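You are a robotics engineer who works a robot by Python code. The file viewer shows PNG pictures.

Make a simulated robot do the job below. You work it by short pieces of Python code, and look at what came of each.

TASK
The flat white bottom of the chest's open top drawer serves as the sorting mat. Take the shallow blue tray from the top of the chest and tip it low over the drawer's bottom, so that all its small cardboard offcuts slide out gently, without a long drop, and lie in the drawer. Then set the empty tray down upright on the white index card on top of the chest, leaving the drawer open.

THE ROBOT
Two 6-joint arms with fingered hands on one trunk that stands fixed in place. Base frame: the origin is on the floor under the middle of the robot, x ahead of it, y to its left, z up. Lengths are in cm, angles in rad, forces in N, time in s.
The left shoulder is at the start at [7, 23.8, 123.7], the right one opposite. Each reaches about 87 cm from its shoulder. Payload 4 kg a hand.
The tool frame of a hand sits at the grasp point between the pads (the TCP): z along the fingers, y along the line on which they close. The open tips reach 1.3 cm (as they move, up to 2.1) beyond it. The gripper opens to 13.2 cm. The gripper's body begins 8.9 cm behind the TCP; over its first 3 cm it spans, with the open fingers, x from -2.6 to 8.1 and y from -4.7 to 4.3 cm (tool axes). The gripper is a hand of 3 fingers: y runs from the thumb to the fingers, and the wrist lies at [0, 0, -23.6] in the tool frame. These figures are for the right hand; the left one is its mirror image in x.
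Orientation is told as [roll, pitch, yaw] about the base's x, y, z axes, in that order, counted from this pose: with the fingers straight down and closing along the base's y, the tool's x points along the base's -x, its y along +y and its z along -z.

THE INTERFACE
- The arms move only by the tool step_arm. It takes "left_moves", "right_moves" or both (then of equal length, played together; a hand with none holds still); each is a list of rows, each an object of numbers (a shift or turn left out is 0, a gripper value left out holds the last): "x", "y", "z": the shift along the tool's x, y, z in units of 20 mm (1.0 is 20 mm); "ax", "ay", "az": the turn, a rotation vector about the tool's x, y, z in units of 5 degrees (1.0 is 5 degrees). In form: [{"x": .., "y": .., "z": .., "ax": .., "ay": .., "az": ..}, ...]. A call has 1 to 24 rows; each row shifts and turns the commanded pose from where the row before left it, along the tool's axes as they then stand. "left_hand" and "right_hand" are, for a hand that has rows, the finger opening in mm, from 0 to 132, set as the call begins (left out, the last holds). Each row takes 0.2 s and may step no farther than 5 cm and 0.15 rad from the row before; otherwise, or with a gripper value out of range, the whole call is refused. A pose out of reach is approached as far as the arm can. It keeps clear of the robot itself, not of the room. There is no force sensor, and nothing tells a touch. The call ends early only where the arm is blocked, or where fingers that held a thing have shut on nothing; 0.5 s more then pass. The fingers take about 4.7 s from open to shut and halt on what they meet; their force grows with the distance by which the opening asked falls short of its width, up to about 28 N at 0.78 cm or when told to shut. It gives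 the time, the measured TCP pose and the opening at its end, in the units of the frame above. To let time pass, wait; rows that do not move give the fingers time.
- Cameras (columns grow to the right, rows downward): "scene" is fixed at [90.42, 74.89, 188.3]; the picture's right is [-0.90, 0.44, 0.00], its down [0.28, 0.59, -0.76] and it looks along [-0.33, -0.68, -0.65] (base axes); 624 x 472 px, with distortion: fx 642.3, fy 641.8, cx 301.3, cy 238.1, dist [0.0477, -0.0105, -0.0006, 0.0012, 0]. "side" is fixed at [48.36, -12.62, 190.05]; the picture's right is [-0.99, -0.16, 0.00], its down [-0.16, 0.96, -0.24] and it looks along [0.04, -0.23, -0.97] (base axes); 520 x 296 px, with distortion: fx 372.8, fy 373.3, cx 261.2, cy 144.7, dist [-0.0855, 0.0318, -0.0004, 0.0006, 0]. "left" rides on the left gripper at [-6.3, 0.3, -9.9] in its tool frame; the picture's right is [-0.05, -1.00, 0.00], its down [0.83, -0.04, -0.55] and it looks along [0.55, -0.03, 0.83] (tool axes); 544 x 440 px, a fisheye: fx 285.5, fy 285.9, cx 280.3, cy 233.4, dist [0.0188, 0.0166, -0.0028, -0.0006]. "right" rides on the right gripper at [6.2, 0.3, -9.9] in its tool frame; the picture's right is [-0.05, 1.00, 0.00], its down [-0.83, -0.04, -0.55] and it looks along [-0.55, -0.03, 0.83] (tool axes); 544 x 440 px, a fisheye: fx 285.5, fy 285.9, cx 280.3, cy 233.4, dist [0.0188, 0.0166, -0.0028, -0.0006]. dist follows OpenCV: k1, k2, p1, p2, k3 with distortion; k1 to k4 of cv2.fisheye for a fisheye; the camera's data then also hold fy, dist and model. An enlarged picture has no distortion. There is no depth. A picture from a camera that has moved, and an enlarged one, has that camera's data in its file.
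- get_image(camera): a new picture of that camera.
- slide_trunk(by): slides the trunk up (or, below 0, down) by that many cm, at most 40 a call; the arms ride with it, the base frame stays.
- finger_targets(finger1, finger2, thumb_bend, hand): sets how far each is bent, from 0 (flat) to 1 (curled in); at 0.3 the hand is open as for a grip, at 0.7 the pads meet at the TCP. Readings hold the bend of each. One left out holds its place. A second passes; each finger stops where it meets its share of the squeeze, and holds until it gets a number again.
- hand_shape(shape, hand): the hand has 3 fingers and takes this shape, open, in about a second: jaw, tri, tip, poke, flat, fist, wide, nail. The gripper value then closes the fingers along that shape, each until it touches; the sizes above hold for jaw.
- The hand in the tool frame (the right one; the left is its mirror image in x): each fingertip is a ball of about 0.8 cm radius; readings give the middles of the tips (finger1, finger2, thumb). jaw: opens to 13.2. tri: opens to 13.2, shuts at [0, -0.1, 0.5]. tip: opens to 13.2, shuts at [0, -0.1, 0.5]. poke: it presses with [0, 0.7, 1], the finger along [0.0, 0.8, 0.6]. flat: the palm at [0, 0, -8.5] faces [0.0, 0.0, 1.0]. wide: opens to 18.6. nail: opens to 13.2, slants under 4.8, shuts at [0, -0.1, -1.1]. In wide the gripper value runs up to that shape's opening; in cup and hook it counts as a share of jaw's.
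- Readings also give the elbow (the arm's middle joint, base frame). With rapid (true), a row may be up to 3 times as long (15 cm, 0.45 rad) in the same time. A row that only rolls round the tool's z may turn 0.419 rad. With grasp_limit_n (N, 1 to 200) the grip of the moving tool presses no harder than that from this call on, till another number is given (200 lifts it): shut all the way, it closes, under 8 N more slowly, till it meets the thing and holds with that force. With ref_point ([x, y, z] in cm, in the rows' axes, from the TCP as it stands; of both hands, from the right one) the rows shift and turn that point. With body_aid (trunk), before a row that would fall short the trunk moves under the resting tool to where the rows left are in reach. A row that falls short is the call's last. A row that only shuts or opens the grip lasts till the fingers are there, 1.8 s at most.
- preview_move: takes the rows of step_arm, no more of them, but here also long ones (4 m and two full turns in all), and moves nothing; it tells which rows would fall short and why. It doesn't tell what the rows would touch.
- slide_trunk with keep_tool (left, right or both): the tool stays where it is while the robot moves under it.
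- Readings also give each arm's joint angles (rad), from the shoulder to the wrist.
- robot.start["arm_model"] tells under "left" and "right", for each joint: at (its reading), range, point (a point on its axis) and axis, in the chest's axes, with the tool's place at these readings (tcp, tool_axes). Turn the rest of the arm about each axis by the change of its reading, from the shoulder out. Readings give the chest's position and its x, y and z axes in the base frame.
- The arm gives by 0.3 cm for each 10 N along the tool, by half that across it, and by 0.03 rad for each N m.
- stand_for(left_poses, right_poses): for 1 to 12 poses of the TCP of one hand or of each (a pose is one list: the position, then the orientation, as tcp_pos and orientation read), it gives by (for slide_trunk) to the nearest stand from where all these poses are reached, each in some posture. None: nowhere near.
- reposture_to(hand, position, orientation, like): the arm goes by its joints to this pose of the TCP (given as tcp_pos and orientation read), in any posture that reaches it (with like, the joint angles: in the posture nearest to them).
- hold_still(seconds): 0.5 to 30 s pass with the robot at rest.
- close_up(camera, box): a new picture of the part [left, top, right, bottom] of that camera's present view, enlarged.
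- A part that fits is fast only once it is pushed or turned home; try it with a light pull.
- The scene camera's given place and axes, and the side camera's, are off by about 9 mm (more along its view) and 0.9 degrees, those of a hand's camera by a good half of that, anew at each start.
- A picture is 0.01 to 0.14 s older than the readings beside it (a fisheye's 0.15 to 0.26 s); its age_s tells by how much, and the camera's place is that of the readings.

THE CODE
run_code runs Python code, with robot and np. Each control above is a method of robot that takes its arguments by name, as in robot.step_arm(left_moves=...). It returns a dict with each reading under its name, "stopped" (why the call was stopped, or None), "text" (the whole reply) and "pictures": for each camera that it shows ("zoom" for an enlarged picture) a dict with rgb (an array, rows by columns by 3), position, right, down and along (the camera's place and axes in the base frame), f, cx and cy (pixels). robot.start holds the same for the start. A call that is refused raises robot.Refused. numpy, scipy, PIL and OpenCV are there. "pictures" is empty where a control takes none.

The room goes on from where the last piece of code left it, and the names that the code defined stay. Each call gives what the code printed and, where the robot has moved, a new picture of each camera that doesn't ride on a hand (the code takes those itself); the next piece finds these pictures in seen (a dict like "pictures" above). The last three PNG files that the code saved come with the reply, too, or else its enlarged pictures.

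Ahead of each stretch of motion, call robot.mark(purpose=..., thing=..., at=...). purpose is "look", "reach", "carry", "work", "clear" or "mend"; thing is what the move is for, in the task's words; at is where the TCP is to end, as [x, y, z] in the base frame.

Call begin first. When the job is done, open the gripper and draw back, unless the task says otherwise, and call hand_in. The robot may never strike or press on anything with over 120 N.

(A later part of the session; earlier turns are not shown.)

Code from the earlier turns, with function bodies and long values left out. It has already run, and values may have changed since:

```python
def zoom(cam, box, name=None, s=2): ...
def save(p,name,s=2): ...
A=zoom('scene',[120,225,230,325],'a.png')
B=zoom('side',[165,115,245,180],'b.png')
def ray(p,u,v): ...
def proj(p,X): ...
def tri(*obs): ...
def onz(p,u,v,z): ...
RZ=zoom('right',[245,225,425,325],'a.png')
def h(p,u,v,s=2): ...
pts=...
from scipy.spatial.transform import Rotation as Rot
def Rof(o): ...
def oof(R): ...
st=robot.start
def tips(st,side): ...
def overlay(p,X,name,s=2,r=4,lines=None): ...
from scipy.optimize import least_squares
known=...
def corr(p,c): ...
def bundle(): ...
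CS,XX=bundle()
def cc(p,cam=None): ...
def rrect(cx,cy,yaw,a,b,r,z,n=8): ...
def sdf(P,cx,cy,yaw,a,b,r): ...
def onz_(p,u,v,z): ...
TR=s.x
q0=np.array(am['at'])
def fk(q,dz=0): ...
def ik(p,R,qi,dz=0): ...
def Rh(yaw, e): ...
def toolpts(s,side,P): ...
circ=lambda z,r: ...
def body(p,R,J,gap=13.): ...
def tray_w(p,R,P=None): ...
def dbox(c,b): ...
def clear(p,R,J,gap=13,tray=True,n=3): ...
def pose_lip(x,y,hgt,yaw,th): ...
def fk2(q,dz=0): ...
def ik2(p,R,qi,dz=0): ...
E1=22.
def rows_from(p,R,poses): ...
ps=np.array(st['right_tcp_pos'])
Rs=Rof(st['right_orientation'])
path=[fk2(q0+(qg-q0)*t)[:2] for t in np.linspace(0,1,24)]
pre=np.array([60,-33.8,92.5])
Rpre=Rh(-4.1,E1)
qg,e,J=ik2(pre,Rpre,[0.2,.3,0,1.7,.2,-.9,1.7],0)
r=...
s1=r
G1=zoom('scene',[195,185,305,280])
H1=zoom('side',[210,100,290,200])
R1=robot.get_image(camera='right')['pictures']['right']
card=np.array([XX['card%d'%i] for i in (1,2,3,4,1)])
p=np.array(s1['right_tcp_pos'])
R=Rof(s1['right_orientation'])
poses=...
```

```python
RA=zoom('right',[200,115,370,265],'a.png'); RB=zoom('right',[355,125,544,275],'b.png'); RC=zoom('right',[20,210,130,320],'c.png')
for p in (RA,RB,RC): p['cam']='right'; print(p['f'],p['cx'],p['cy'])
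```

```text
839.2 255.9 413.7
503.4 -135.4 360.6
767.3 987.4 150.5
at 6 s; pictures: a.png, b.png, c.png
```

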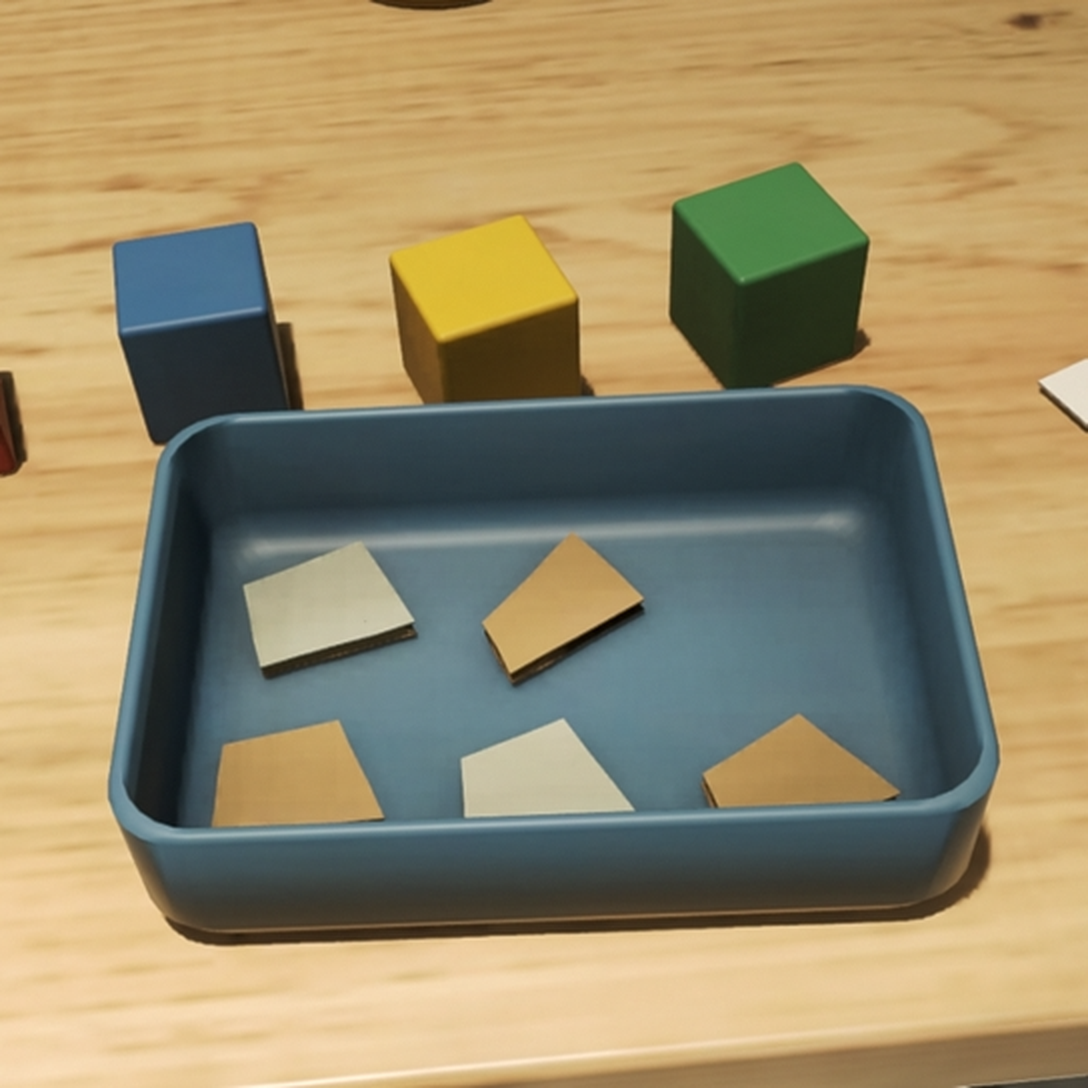

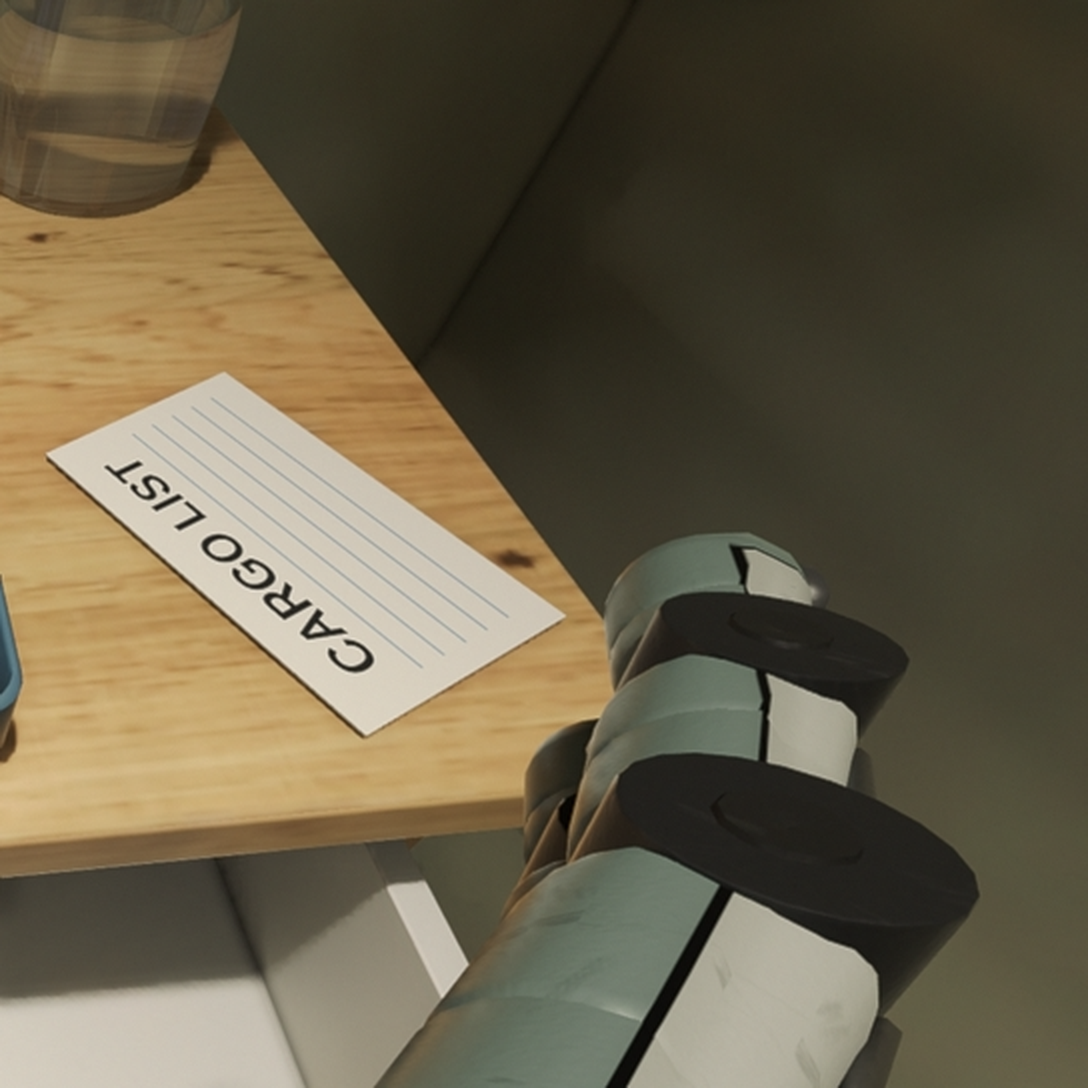

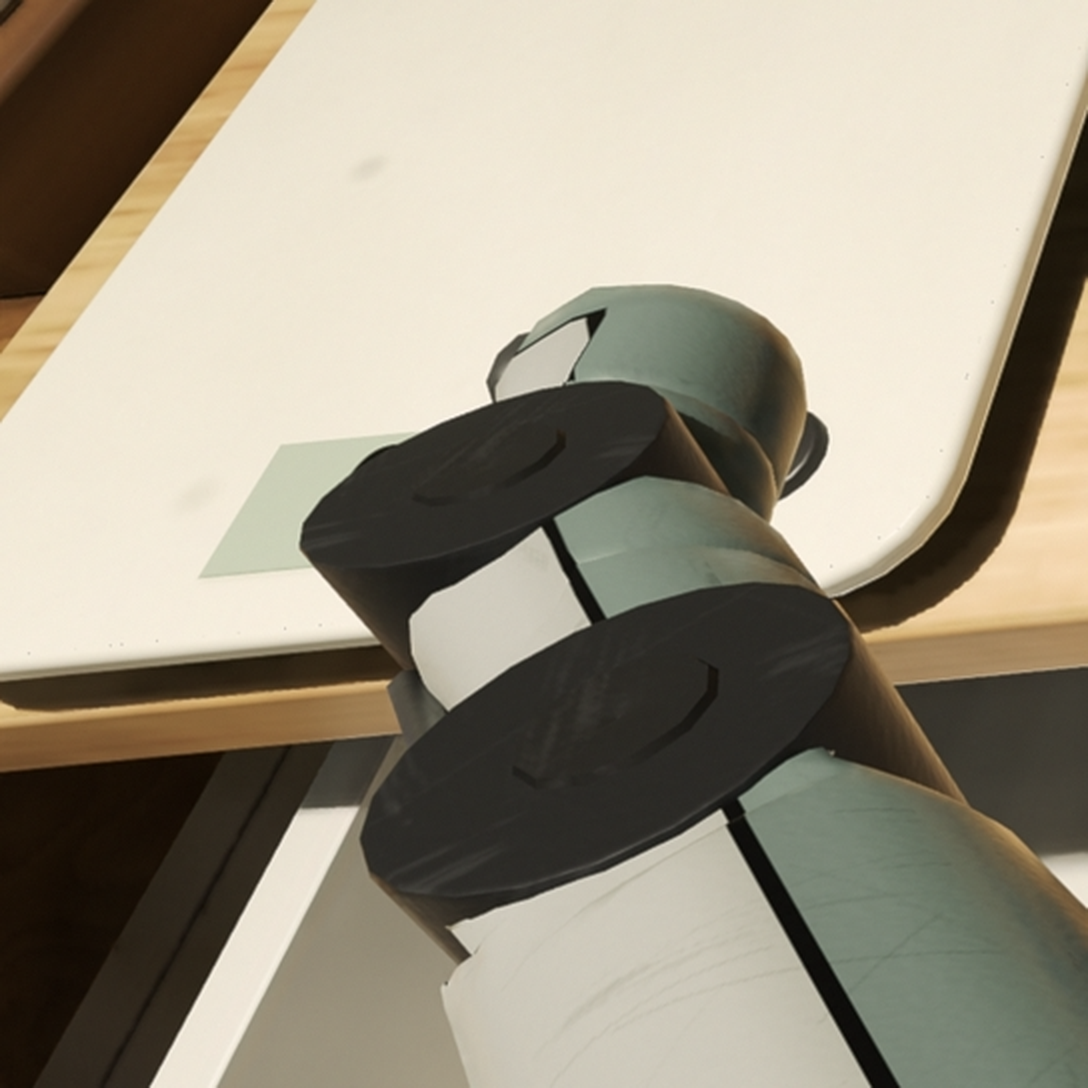

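```python
add={'card1':h(RB,566,616),'card2':h(RB,365,735),'card3':h(RB,46,455),'card4':h(RB,224,373),'knot':h(RB,514,559),
'off1a':h(RA,643,599),'off1b':h(RA,573,533),'off1c':h(RA,483,624),'off1d':h(RA,511,674),
'g1':h(RA,868,238),'g2':h(RA,796,163),'g3':h(RA,673,206),'g4':h(RA,741,282)}
for k,v in add.items(): pts[k].append(v)
pts['knot2']=[h(RZ,339,802),h(RA,1025,21),h(RB,39,238)]
t1=tips(s1,'right')
known+=[(t1[0],h(G1,264,255)),(t1[1],h(G1,306,317)),(t1[2],h(G1,539,812)),(t1[0],h(H1,491,74)),(t1[2],h(H1,398,513)),
        (t1[0],h(RB,712,606)),(t1[2],h(RC,655,405))]
CS,XX=bundle()
rim_obs=[(A,[(560,403),(650,382),(740,361),(790,353),(833,390),(875,500),(918,615),(870,695),(760,726),(660,752),(560,715),(520,595),(487,485),(484,440)]),
 (B,[(480,108),(550,125),(630,144),(440,102),(400,160),(365,280),(328,405),(318,445),(400,493),(480,513),(590,470),(625,350),(662,225)]),
 (RZ,[(600,413),(720,415),(860,418),(900,475),(875,555),(800,604),(690,602),(570,600),(521,555),(537,460)]),
 (RA,[(300,410),(500,400),(750,388),(942,485),(967,600),(988,700),(850,815),(600,826),(300,838),(119,720),(135,610),(151,505)])]
def fit_tray():
    rim=[h(cc(p),*x) for p,L in rim_obs for x in L]
    s=least_squares(lambda x:[sdf(onz_(*o,x[6]),*x[:6]) for o in rim],[71,-36,0,4.5,6.5,1.2,83])
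    print(list(s.x.round(3)),np.abs(s.fun).max()); return s.x
TR=fit_tray()
overlay(cc(RA),None,'a.png',lines=[rrect(*TR),rrect(*TR[:6],XX['knot'][2])])
overlay(cc(R1),tips(s1,'right'),'c.png',lines=[rrect(*TR),np.array([XX['card%d'%i] for i in (1,2,3,4,1)])])
```

```text
cost 25.504800599821294 222 2.3421980573216223
scene [-0.74  0.14 -1.87] [ 0.48 -0.43 -0.83]
side [-0.76 -0.21 -0.01] [ 0.07  0.04 -0.12]
right [-0.18  0.14 -1.03] [ 0.02 -0.32 -0.09]
card1 [ 68.58 -56.71  80.22] [0.07 0.07 0.08]
card2 [ 65.46 -49.79  80.21] [0.06 0.05 0.08]
card3 [ 76.96 -44.53  80.23] [0.07 0.05 0.08]
card4 [ 80.12 -51.4   80.21] [0.07 0.06 0.08]
knot [ 70.92 -56.69  80.01] [0.07 0.07 0.09]
off1a [ 71.96 -36.18  80.76] [0.06 0.05 0.08]
off1b [ 73.68 -35.13  80.75] [0.06 0.04 0.07]
off1c [ 71.78 -33.36  80.73] [0.06 0.04 0.07]
off1d [ 70.63 -33.74  80.72] [0.06 0.04 0.08]
g1 [ 78.46 -41.17  82.76] [0.07 0.05 0.08]
g2 [ 81.   -40.3   82.74] [0.07 0.05 0.07]
g3 [ 80.08 -37.76  82.72] [0.07 0.05 0.07]
g4 [ 77.54 -38.63  82.79] [0.06 0.05 0.07]
d_in_top_R [ 37.69 -52.32  74.4 ] [0.08 0.09 0.14]
d_in_bot_R [ 37.75 -52.33  65.48] [0.09 0.11 0.2 ]
d_in_top_L [37.74 -1.73 74.43] [0.09 0.1  0.13]
f_R_in [ 36.44 -56.56  77.47] [0.07 0.1  0.13]
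f_R_out [ 34.79 -56.61  77.47] [0.07 0.1  0.12]
f_L_in [36.49  2.57 77.48] [0.09 0.1  0.12]
f_L_out [34.8   2.54 77.43] [0.09 0.1  0.12]
top_R [ 63.59 -57.89  79.9 ] [0.07 0.07 0.09]
top_L [63.55  3.84 79.88] [0.1  0.07 0.1 ]
knot2 [ 89.6  -47.57  79.94] [0.28 0.11 0.18]
[np.float64(70.295), np.float64(-34.377), np.float64(-0.072), np.float64(4.477), np.float64(6.508), np.float64(1.294), np.float64(83.008)] 0.12283996525370444
at 6 s; pictures: a.png, c.png
```

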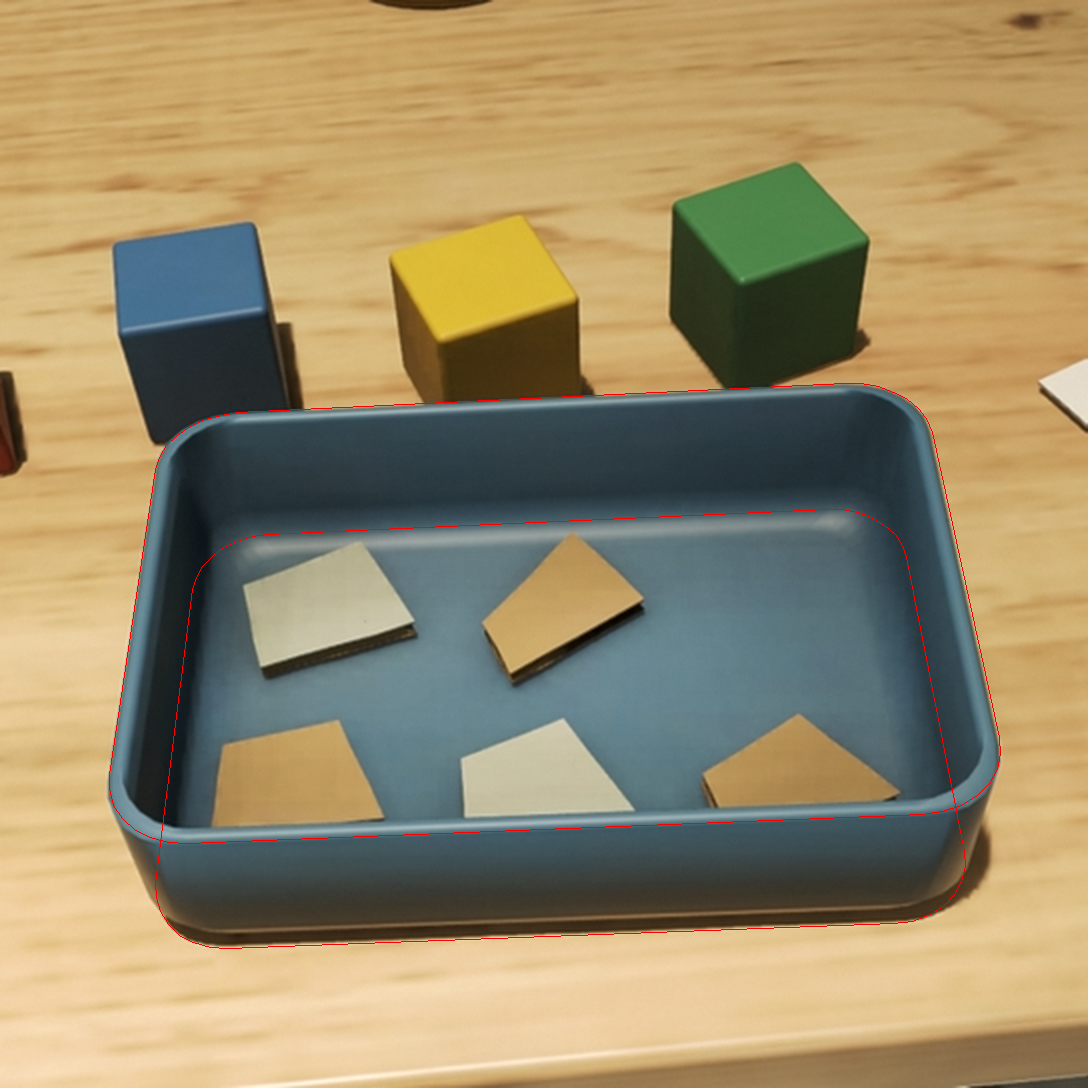

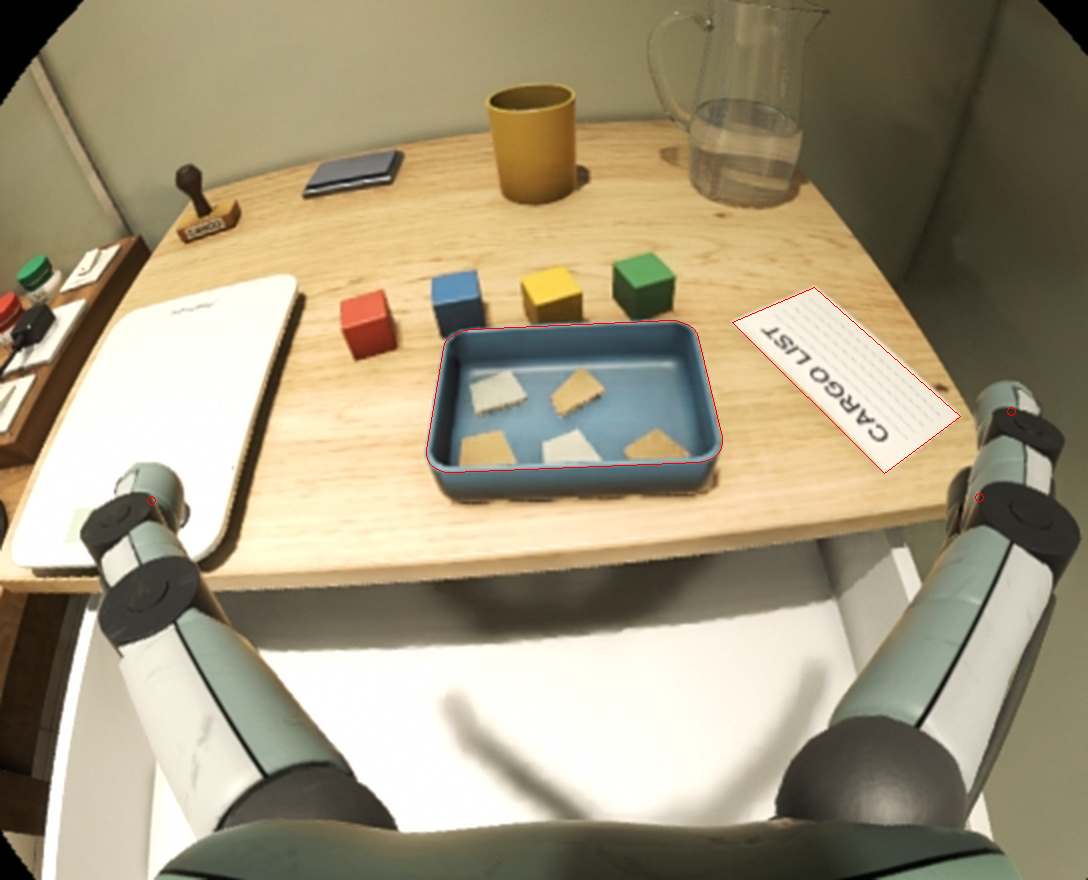

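```python
ZT=80.0; ZB=65.5
def cur(s): return np.array(s['right_tcp_pos'],float),Rof(s['right_orientation'])
def brief(s): print({k:s[k] for k in ['stopped','time_s','right_tcp_pos','right_orientation','right_finger_gap','right_bend','right_fingertips','right_joint angles','chest position']})
def slerp(Ra,Rb,t): return Ra@Rot.from_rotvec(Rot.from_matrix(Ra.T@Rb).as_rotvec()*t).as_matrix()
yaw0=np.degrees(TR[2]); u0=np.array([np.cos(TR[2]),np.sin(TR[2]),0])
PG=np.array([TR[0],TR[1],82.3])-2.25*u0; RGp=Rh(yaw0,E1)
robot.mark(purpose='reach',thing='shallow blue tray',at=[float(v) for v in PG])
r=robot.slide_trunk(by=-3); brief(r)
p,R=cur(r)
mid=PG+np.array([-2.0,0.1,2.5])
poses=[]
N=9
for i in range(1,N+1):
    t=i/N; t=t*t*(3-2*t)
    poses.append(((1-t)**2*p+2*t*(1-t)*mid+t*t*PG, slerp(R,RGp,t)))
r=robot.step_arm(right_moves=rows_from(p,R,poses),right_hand=152); brief(r); s2=r
print(PG, tips(r,'right'))
G2=zoom('scene',[150,240,250,325]); G2['cam']='scene'; overlay(cc(G2),tips(r,'right'),'a.png')
H2=zoom('side',[165,110,250,190]); H2['cam']='side'; overlay(cc(H2),tips(r,'right'),'b.png')
R2=robot.get_image(camera='right')['pictures']['right']; R2['cam']='right'; overlay(cc(R2),tips(r,'right'),'c.png',lines=[rrect(*TR)])
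```

```text
{'stopped': None, 'time_s': 7.4, 'right_tcp_pos': [59.88, -33.88, 89.59], 'right_orientation': [0.002, 1.183, 3.074], 'right_finger_gap': 18.56, 'right_bend': [0.02, 0.02, 0.0], 'right_fingertips': [[1.23, 10.15, -1.26], [-1.25, 10.19, -1.23], [-0.01, -10.18, -1.59]], 'right_joint angles': [-0.087, 0.415, 0.0, 2.016, 0.087, -0.745, 1.93], 'chest position': [0.18, 0.15, 120.62]}
{'stopped': None, 'time_s': 9.7, 'right_tcp_pos': [68.13, -34.18, 82.19], 'right_orientation': [0.002, 1.183, 3.074], 'right_finger_gap': 15.08, 'right_bend': [0.21, 0.21, 0.18], 'right_fingertips': [[1.21, 8.4, -0.14], [-1.22, 8.45, -0.14], [-0.01, -8.43, -0.2]], 'right_joint angles': [0.145, 0.253, 0.0, 1.545, 0.134, -0.506, 1.698], 'chest position': [0.17, 0.1, 120.68]}
[ 68.05 -34.22  82.3 ] [[ 67.87 -42.58  83.37]
 [ 66.95 -42.57  81.12]
 [ 68.53 -25.76  82.25]]
at 10 s; pictures: scene, side, a.png, b.png, c.png
```

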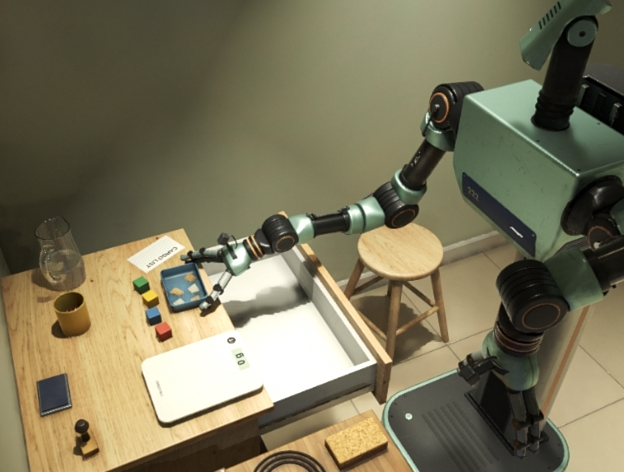

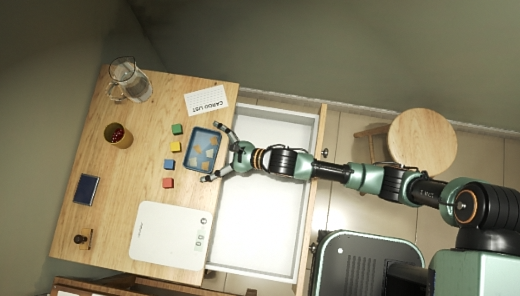

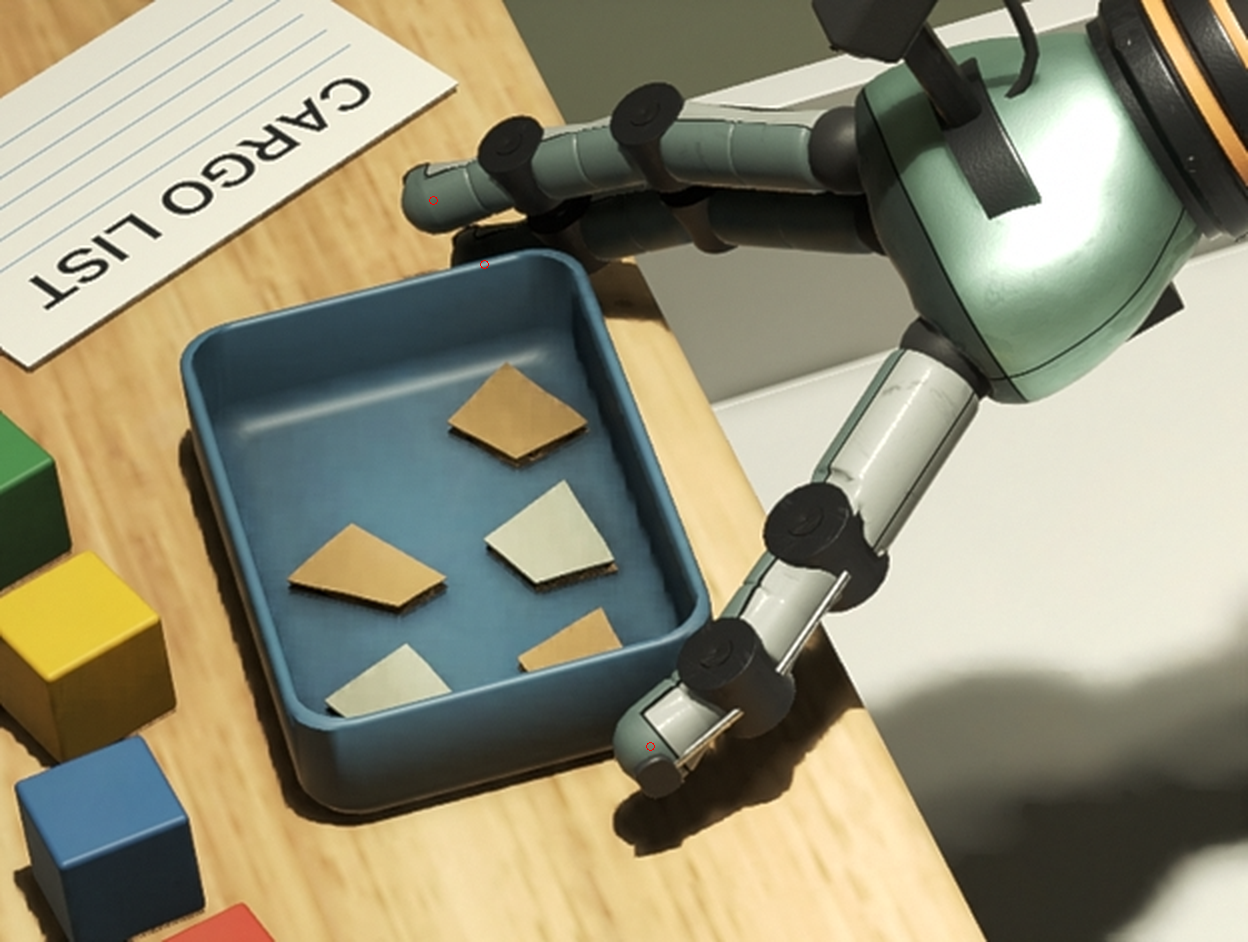

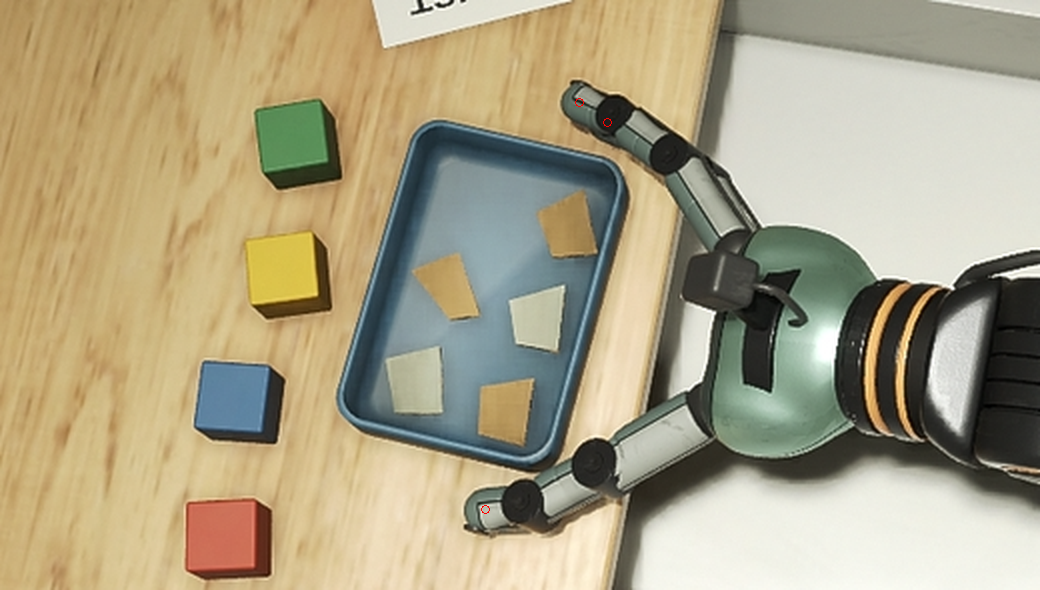

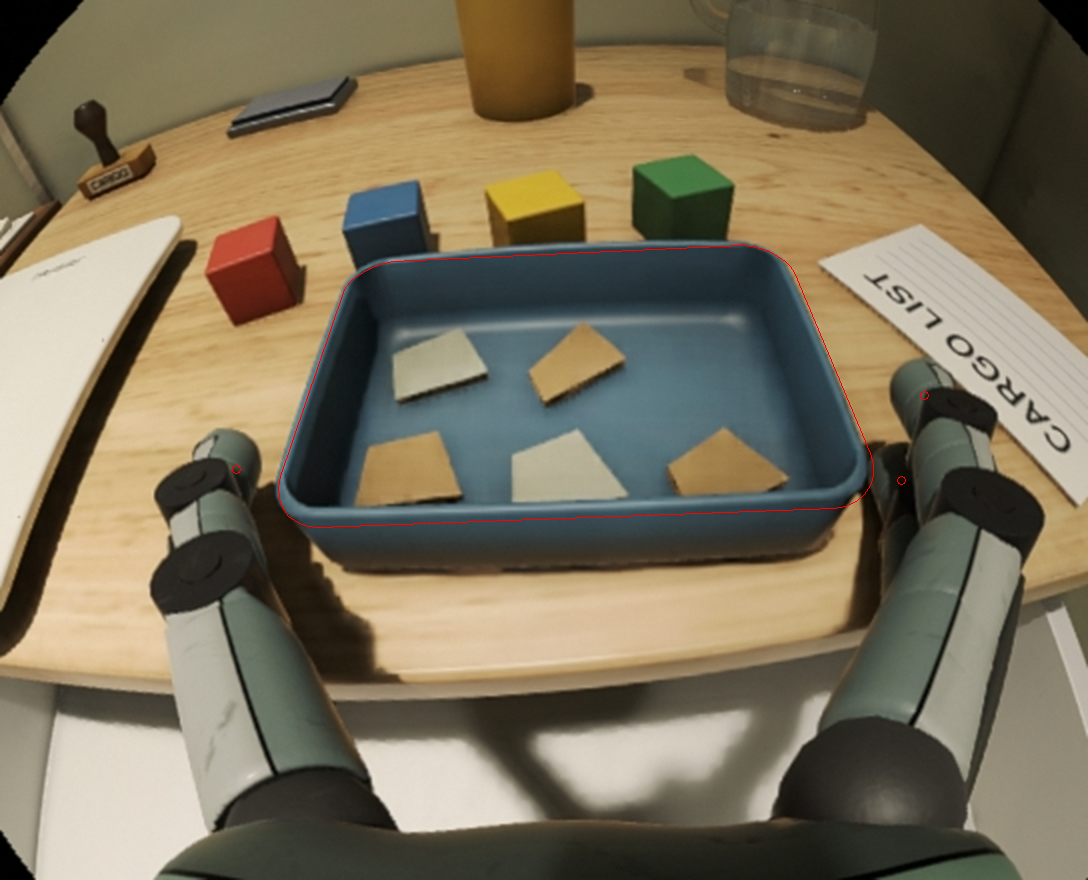

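```python
r=robot.step_arm(right_moves=[{}],right_hand=0,grasp_limit_n=14); brief(r); s3=r
print(tips(r,'right'))
def look(r,sb,hb,lines=None):
    G=zoom('scene',sb); G['cam']='scene'; overlay(cc(G),None,'a.png',lines=lines)
    H=zoom('side',hb); H['cam']='side'; overlay(cc(H),None,'b.png',lines=lines)
    Rr=robot.get_image(camera='right')['pictures']['right']; Rr['cam']='right'; overlay(cc(Rr),None,'c.png',lines=lines)
    return G,H,Rr
G3,H3,R3=look(r,[150,240,250,325],[165,110,250,190],[rrect(*TR)])
```

```text
{'stopped': None, 'time_s': 11.4, 'right_tcp_pos': [68.09, -34.25, 82.38], 'right_orientation': [-0.002, 1.184, 3.07], 'right_finger_gap': 12.9, 'right_bend': [0.31, 0.29, 0.31], 'right_fingertips': [[1.18, 7.09, 0.59], [-1.21, 7.51, 0.36], [0.03, -7.48, 0.47]], 'right_joint angles': [0.145, 0.253, 0.0, 1.545, 0.134, -0.506, 1.698], 'chest position': [0.14, 0.11, 120.68]}
[[ 68.59 -41.39  83.24]
 [ 67.44 -41.73  81.12]
 [ 69.06 -26.82  82.24]]
at 11 s; pictures: scene, side, a.png, b.png, c.png
```

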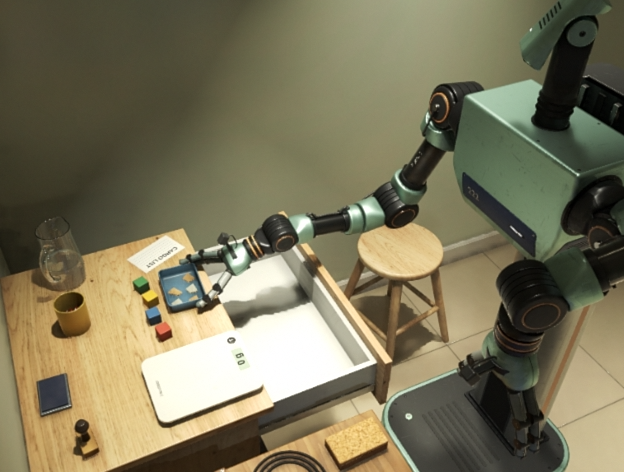

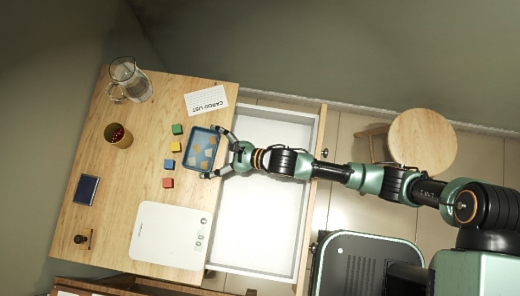

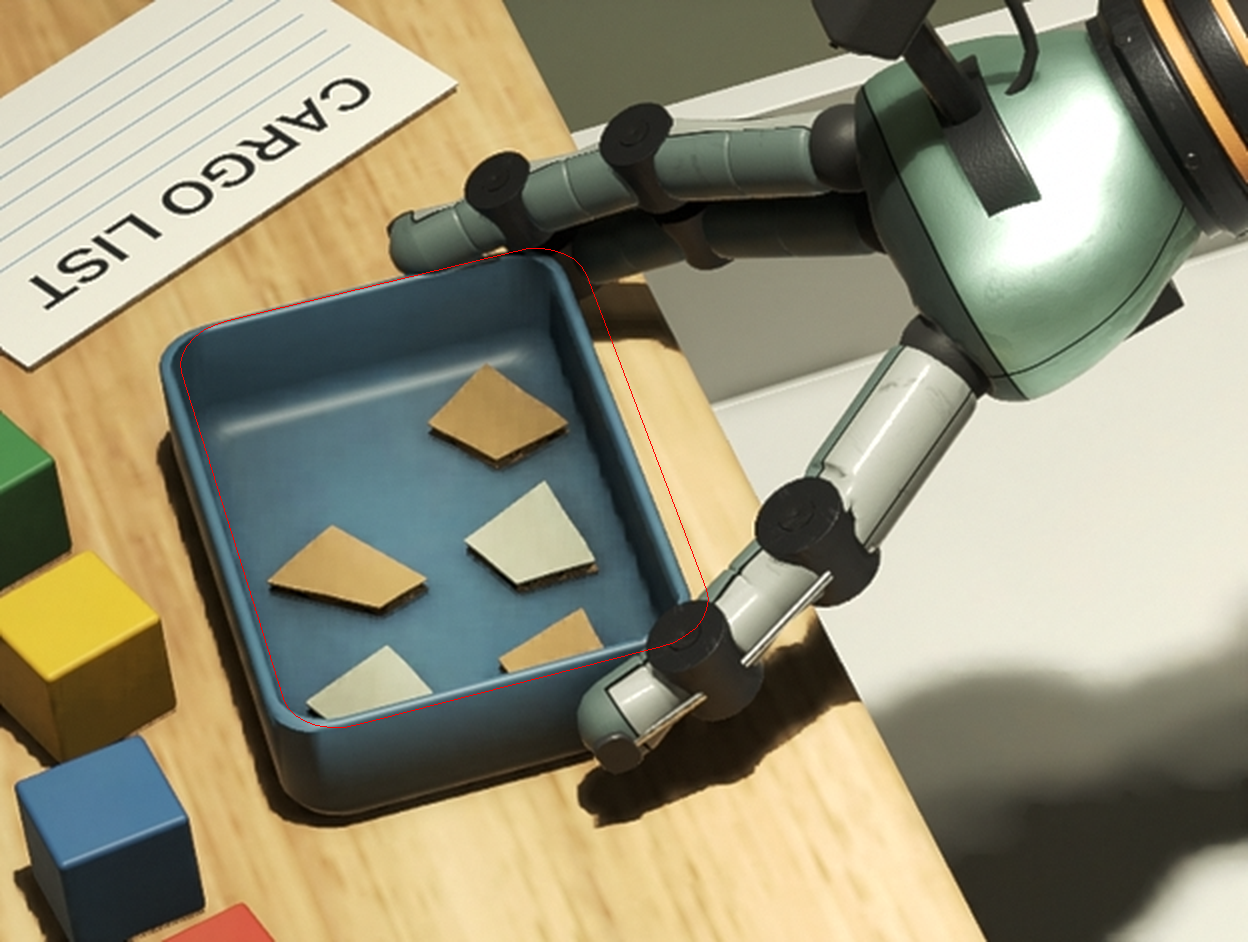

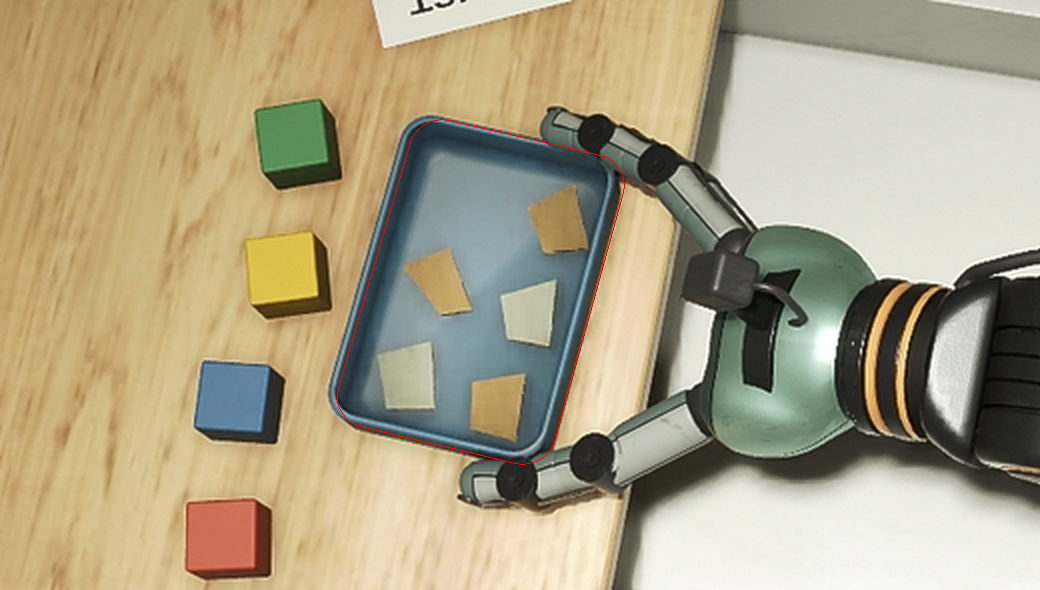

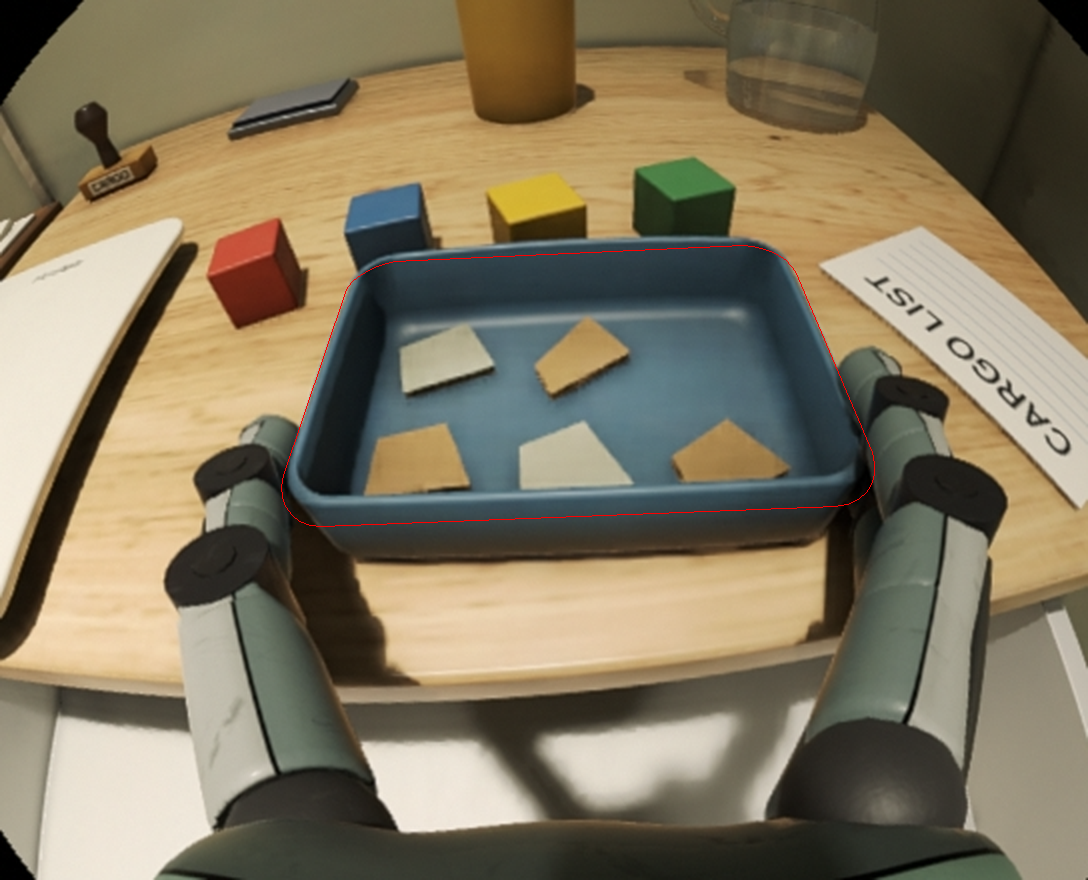

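```python
p3,R3m=cur(s3)
pc=np.array([68.1,-34.22,82.3]); Rc=R3m.copy()
TC=np.array([70.63,-34.5,80.0])
Rz=lambda a: Rot.from_euler('z',a,degrees=True).as_matrix()
G_t=Rz(yaw0).T@(pc-TC); R_t=Rz(yaw0).T@Rc; print(G_t)
robot.mark(purpose='carry',thing='shallow blue tray',at=[51.5,-31.5,76])
poses=[(pc+np.array(d),Rc) for d in ([0,0,.3],[-.1,0,1.0],[-.3,0,1.9],[-.6,0,2.5])]
r=robot.step_arm(right_moves=rows_from(pc,Rc,poses)); brief(r); s4=r
pc,Rc=poses[-1]
def tray_lines(r):
    p,R=cur(r); return [tray_w(p,R,rrect(0,0,0,4.48,6.5,1.3,3.0)),tray_w(p,R,rrect(0,0,0,4.48,6.5,1.3,0))]
G4,H4,R4=look(r,[150,235,250,320],[165,110,250,190],tray_lines(r))
```

```text
[-2.54  0.1   2.3 ]
{'stopped': 'stopped in row 4 (right hand): the held thing left the tool; the commanded pose is now the measured one', 'time_s': 12.8, 'right_tcp_pos': [67.56, -34.12, 84.7], 'right_orientation': [-0.005, 1.188, 3.059], 'right_finger_gap': 11.03, 'right_bend': [0.39, 0.35, 0.37], 'right_fingertips': [[1.22, 5.91, 0.56], [-1.25, 6.6, 0.52], [-0.01, -6.35, 0.54]], 'right_joint angles': [0.133, 0.269, 0.0, 1.634, 0.113, -0.583, 1.74], 'chest position': [0.16, 0.1, 120.68]}
at 14 s; pictures: scene, side, a.png, b.png, c.png
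```

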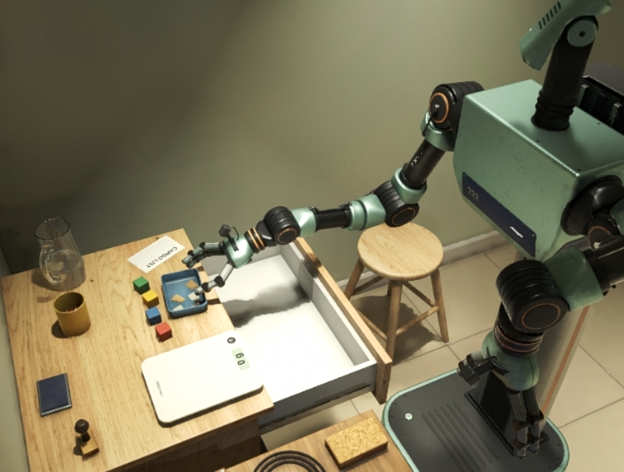

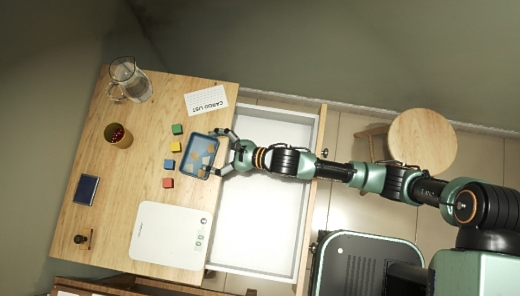

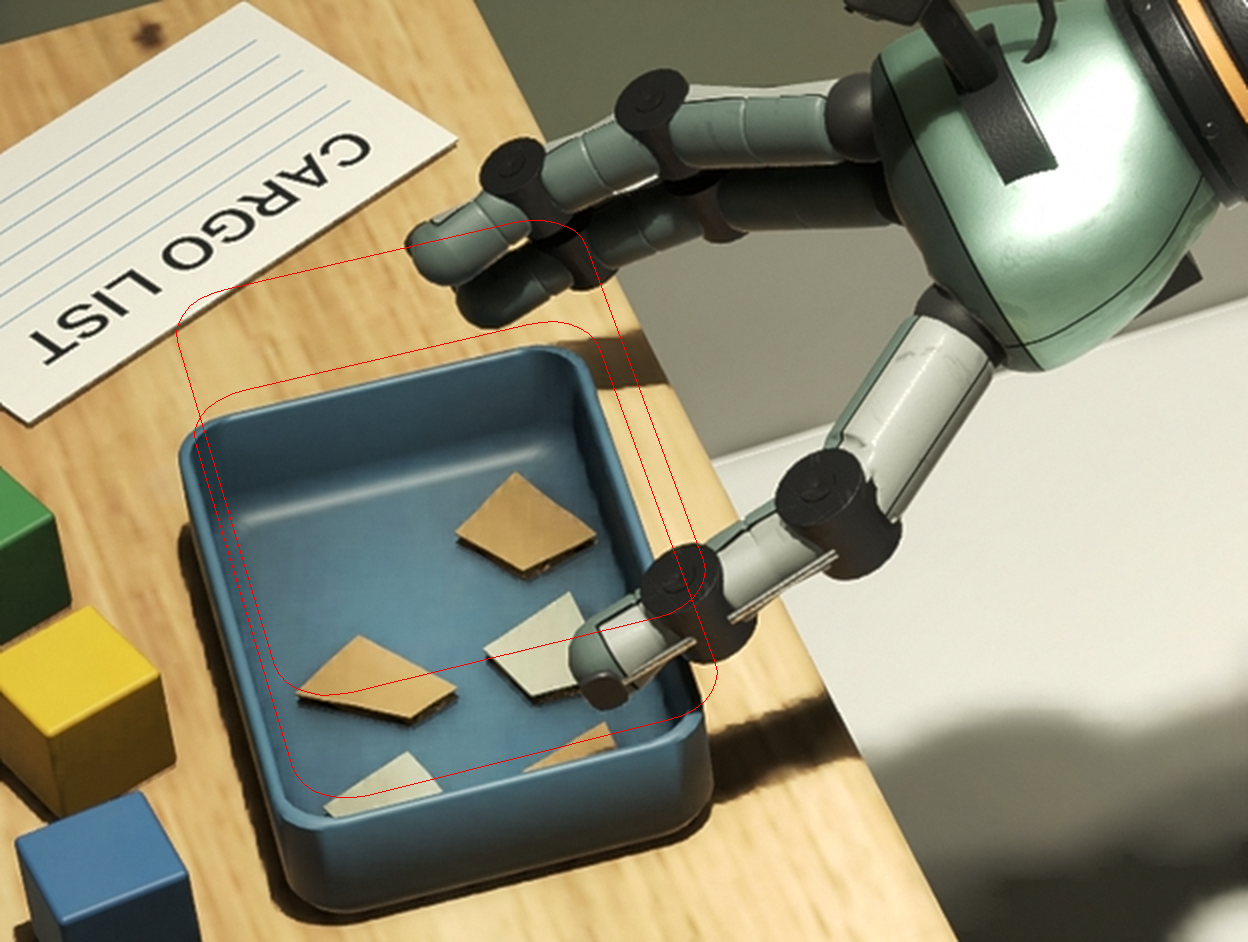

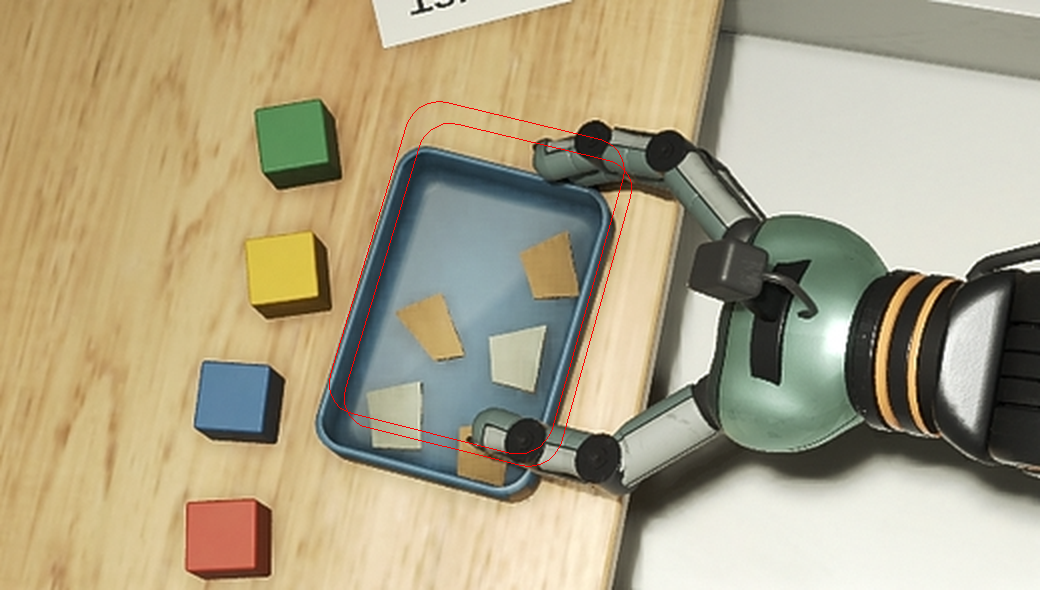

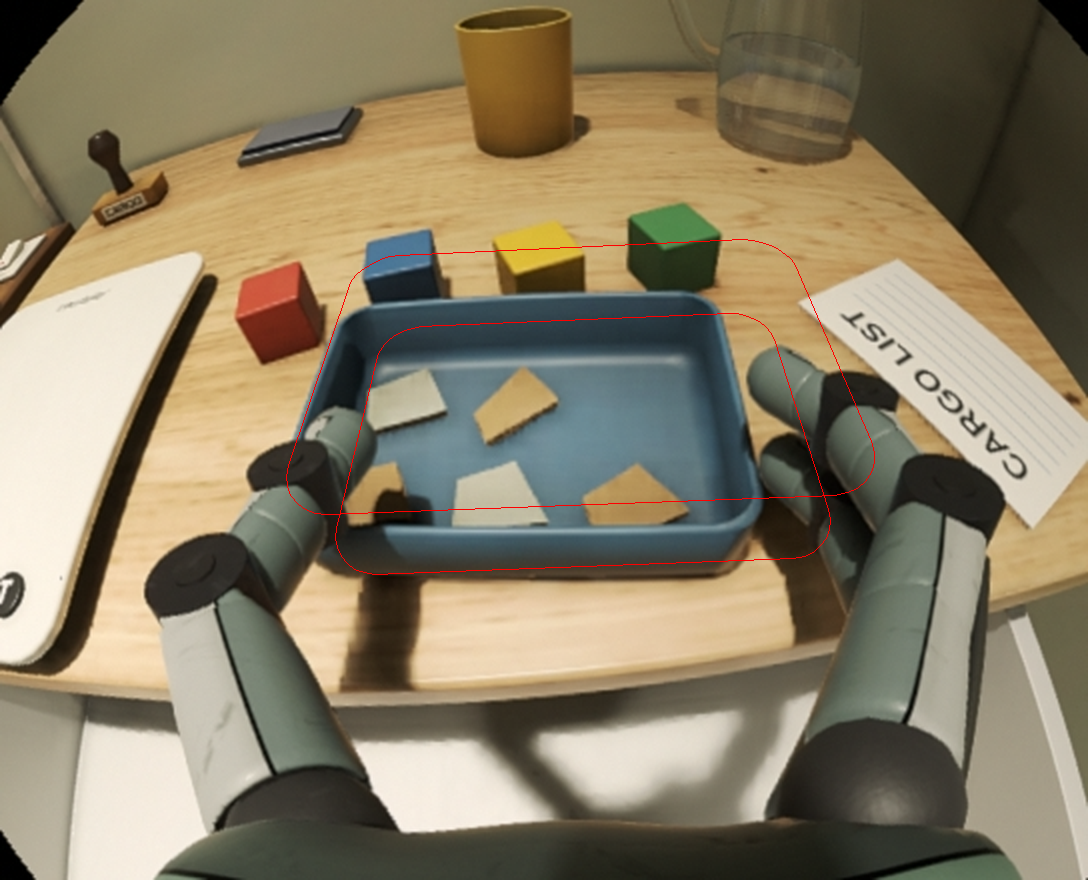

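```python
def totool(s,X): p,R=cur(s); return R.T@(np.array(X)-p)
def rep(s,Gx,Hx,Rx,feats,TCx):
    for k,(a,b,c) in feats.items():
        o=[h(cc(P),*x) for P,x in ((Gx,a),(Hx,b),(Rx,c)) if x]
        X,e=tri(*o); print(k,'tool',totool(s,X),'tray',Rz(yaw0).T@(X-TCx),e)
print('closed',s3['right_fingertips'])
rep(s3,G3,H3,R3,{'f1 dip':((497,178),(596,131),(912,393)),'f1 pip':((635,130),(655,161),(958,485)),'th dip':((683,634),(513,483),(228,467)),'th pip':((797,515),(589,456),(213,560)),'f1 tip':((420,243),(559,125),(871,381)),'th tip':((615,718),(480,479),(272,448))},TC)
print('15',s2['right_fingertips'])
rep(s2,G2,H2,R2,{'f1 dip':((510,142),(612,110),(962,406)),'f1 pip':((646,110),(667,152),(999,498)),'th dip':((716,651),(520,497),(187,479)),'th pip':((805,520),(591,462),(198,565))},np.array([TR[0],TR[1],80]))
print('now',s4['right_fingertips'])
rep(s4,G4,H4,R4,{'f1 dip':((512,163),(592,136),(860,388)),'f1 pip':((651,96),(664,148),(953,485)),'th dip':((680,577),(523,439),(283,464)),'th pip':((817,485),(596,458),(193,570))},TC)
rim=[h(cc(G4),*x) for x in [(300,395),(400,372),(490,352),(610,440),(640,525),(200,540),(230,650),(260,760),(420,805),(520,780),(620,755)]]+\
    [h(cc(H4),*x) for x in [(470,156),(520,170),(385,200),(355,295),(328,380),(400,474),(470,492),(600,270),(575,350)]]+\
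    [h(cc(R4),*x) for x in [(450,298),(550,293),(650,291),(733,360),(748,440),(450,539),(550,539),(680,537),(320,375)]]
s=least_squares(lambda x:[sdf(onz_(*o,83.0),*x,*TR[3:6]) for o in rim],[70.5,-33,0]); print(s.x,np.degrees(s.x[2]),np.abs(s.fun).max())
TR2=np.r_[s.x,TR[3:]]
g=robot.get_image(camera='right'); print(g['text'])
Z=zoom('right',[340,160,520,340],'a.png'); Z=zoom('side',[200,120,235,145],'b.png'); Z=zoom('side',[195,160,230,185],'c.png')
```

```text
closed [[1.18, 7.09, 0.59], [-1.21, 7.51, 0.36], [0.03, -7.48, 0.47]]
f1 dip tool [ 1.95  6.87 -1.72] tray [-3.39 -6.81  4.83] [0.06, 0.09, 0.14]
f1 pip tool [ 2.06  5.88 -4.91] tray [-6.31 -5.83  6.13] [0.11, 0.11, 0.14]
th dip tool [ 1.02 -7.38 -1.81] tray [-3.86  7.44  4.01] [0.06, 0.07, 0.06]
th pip tool [ 1.09 -5.94 -4.9 ] tray [-6.69  5.99  5.24] [0.08, 0.07, 0.02]
f1 tip tool [1.13 7.22 0.58] tray [-1.57 -7.15  3.2 ] [0.05, 0.06, 0.11]
th tip tool [ 0.12 -7.48  0.32] tray [-2.23  7.55  2.38] [0.05, 0.1, 0.07]
15 [[1.21, 8.4, -0.14], [-1.22, 8.45, -0.14], [-0.01, -8.43, -0.2]]
f1 dip tool [ 2.08  7.9  -2.32] tray [-3.52 -7.86  5.  ] [0.08, 0.09, 0.11]
f1 pip tool [ 2.23  6.41 -5.42] tray [-6.33 -6.37  6.31] [0.08, 0.07, 0.06]
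th dip tool [ 1.17 -7.97 -2.41] tray [-3.98  8.01  4.18] [0.11, 0.13, 0.06]
th pip tool [ 1.23 -6.08 -5.12] tray [-6.46  6.11  5.26] [0.09, 0.05, 0.05]
now [[1.22, 5.91, 0.56], [-1.25, 6.6, 0.52], [-0.01, -6.35, 0.54]]
f1 dip tool [ 2.26  5.95 -1.63] tray [-3.79 -5.79  7.39] [0.22, 0.21, 0.41]
f1 pip tool [ 2.17  5.91 -4.92] tray [-6.88 -5.74  8.54] [0.15, 0.15, 0.25]
th dip tool [ 0.89 -5.98 -1.61] tray [-4.21  6.14  6.14] [0.14, 0.15, 0.06]
th pip tool [ 1.22 -6.13 -5.1 ] tray [-7.32  6.31  7.75] [0.0, 0.02, 0.02]
[ 70.78 -33.05  -0.1 ] -5.759826524222901 0.5840363816366634
taken
at 18 s; pictures: a.png, b.png, c.png
```

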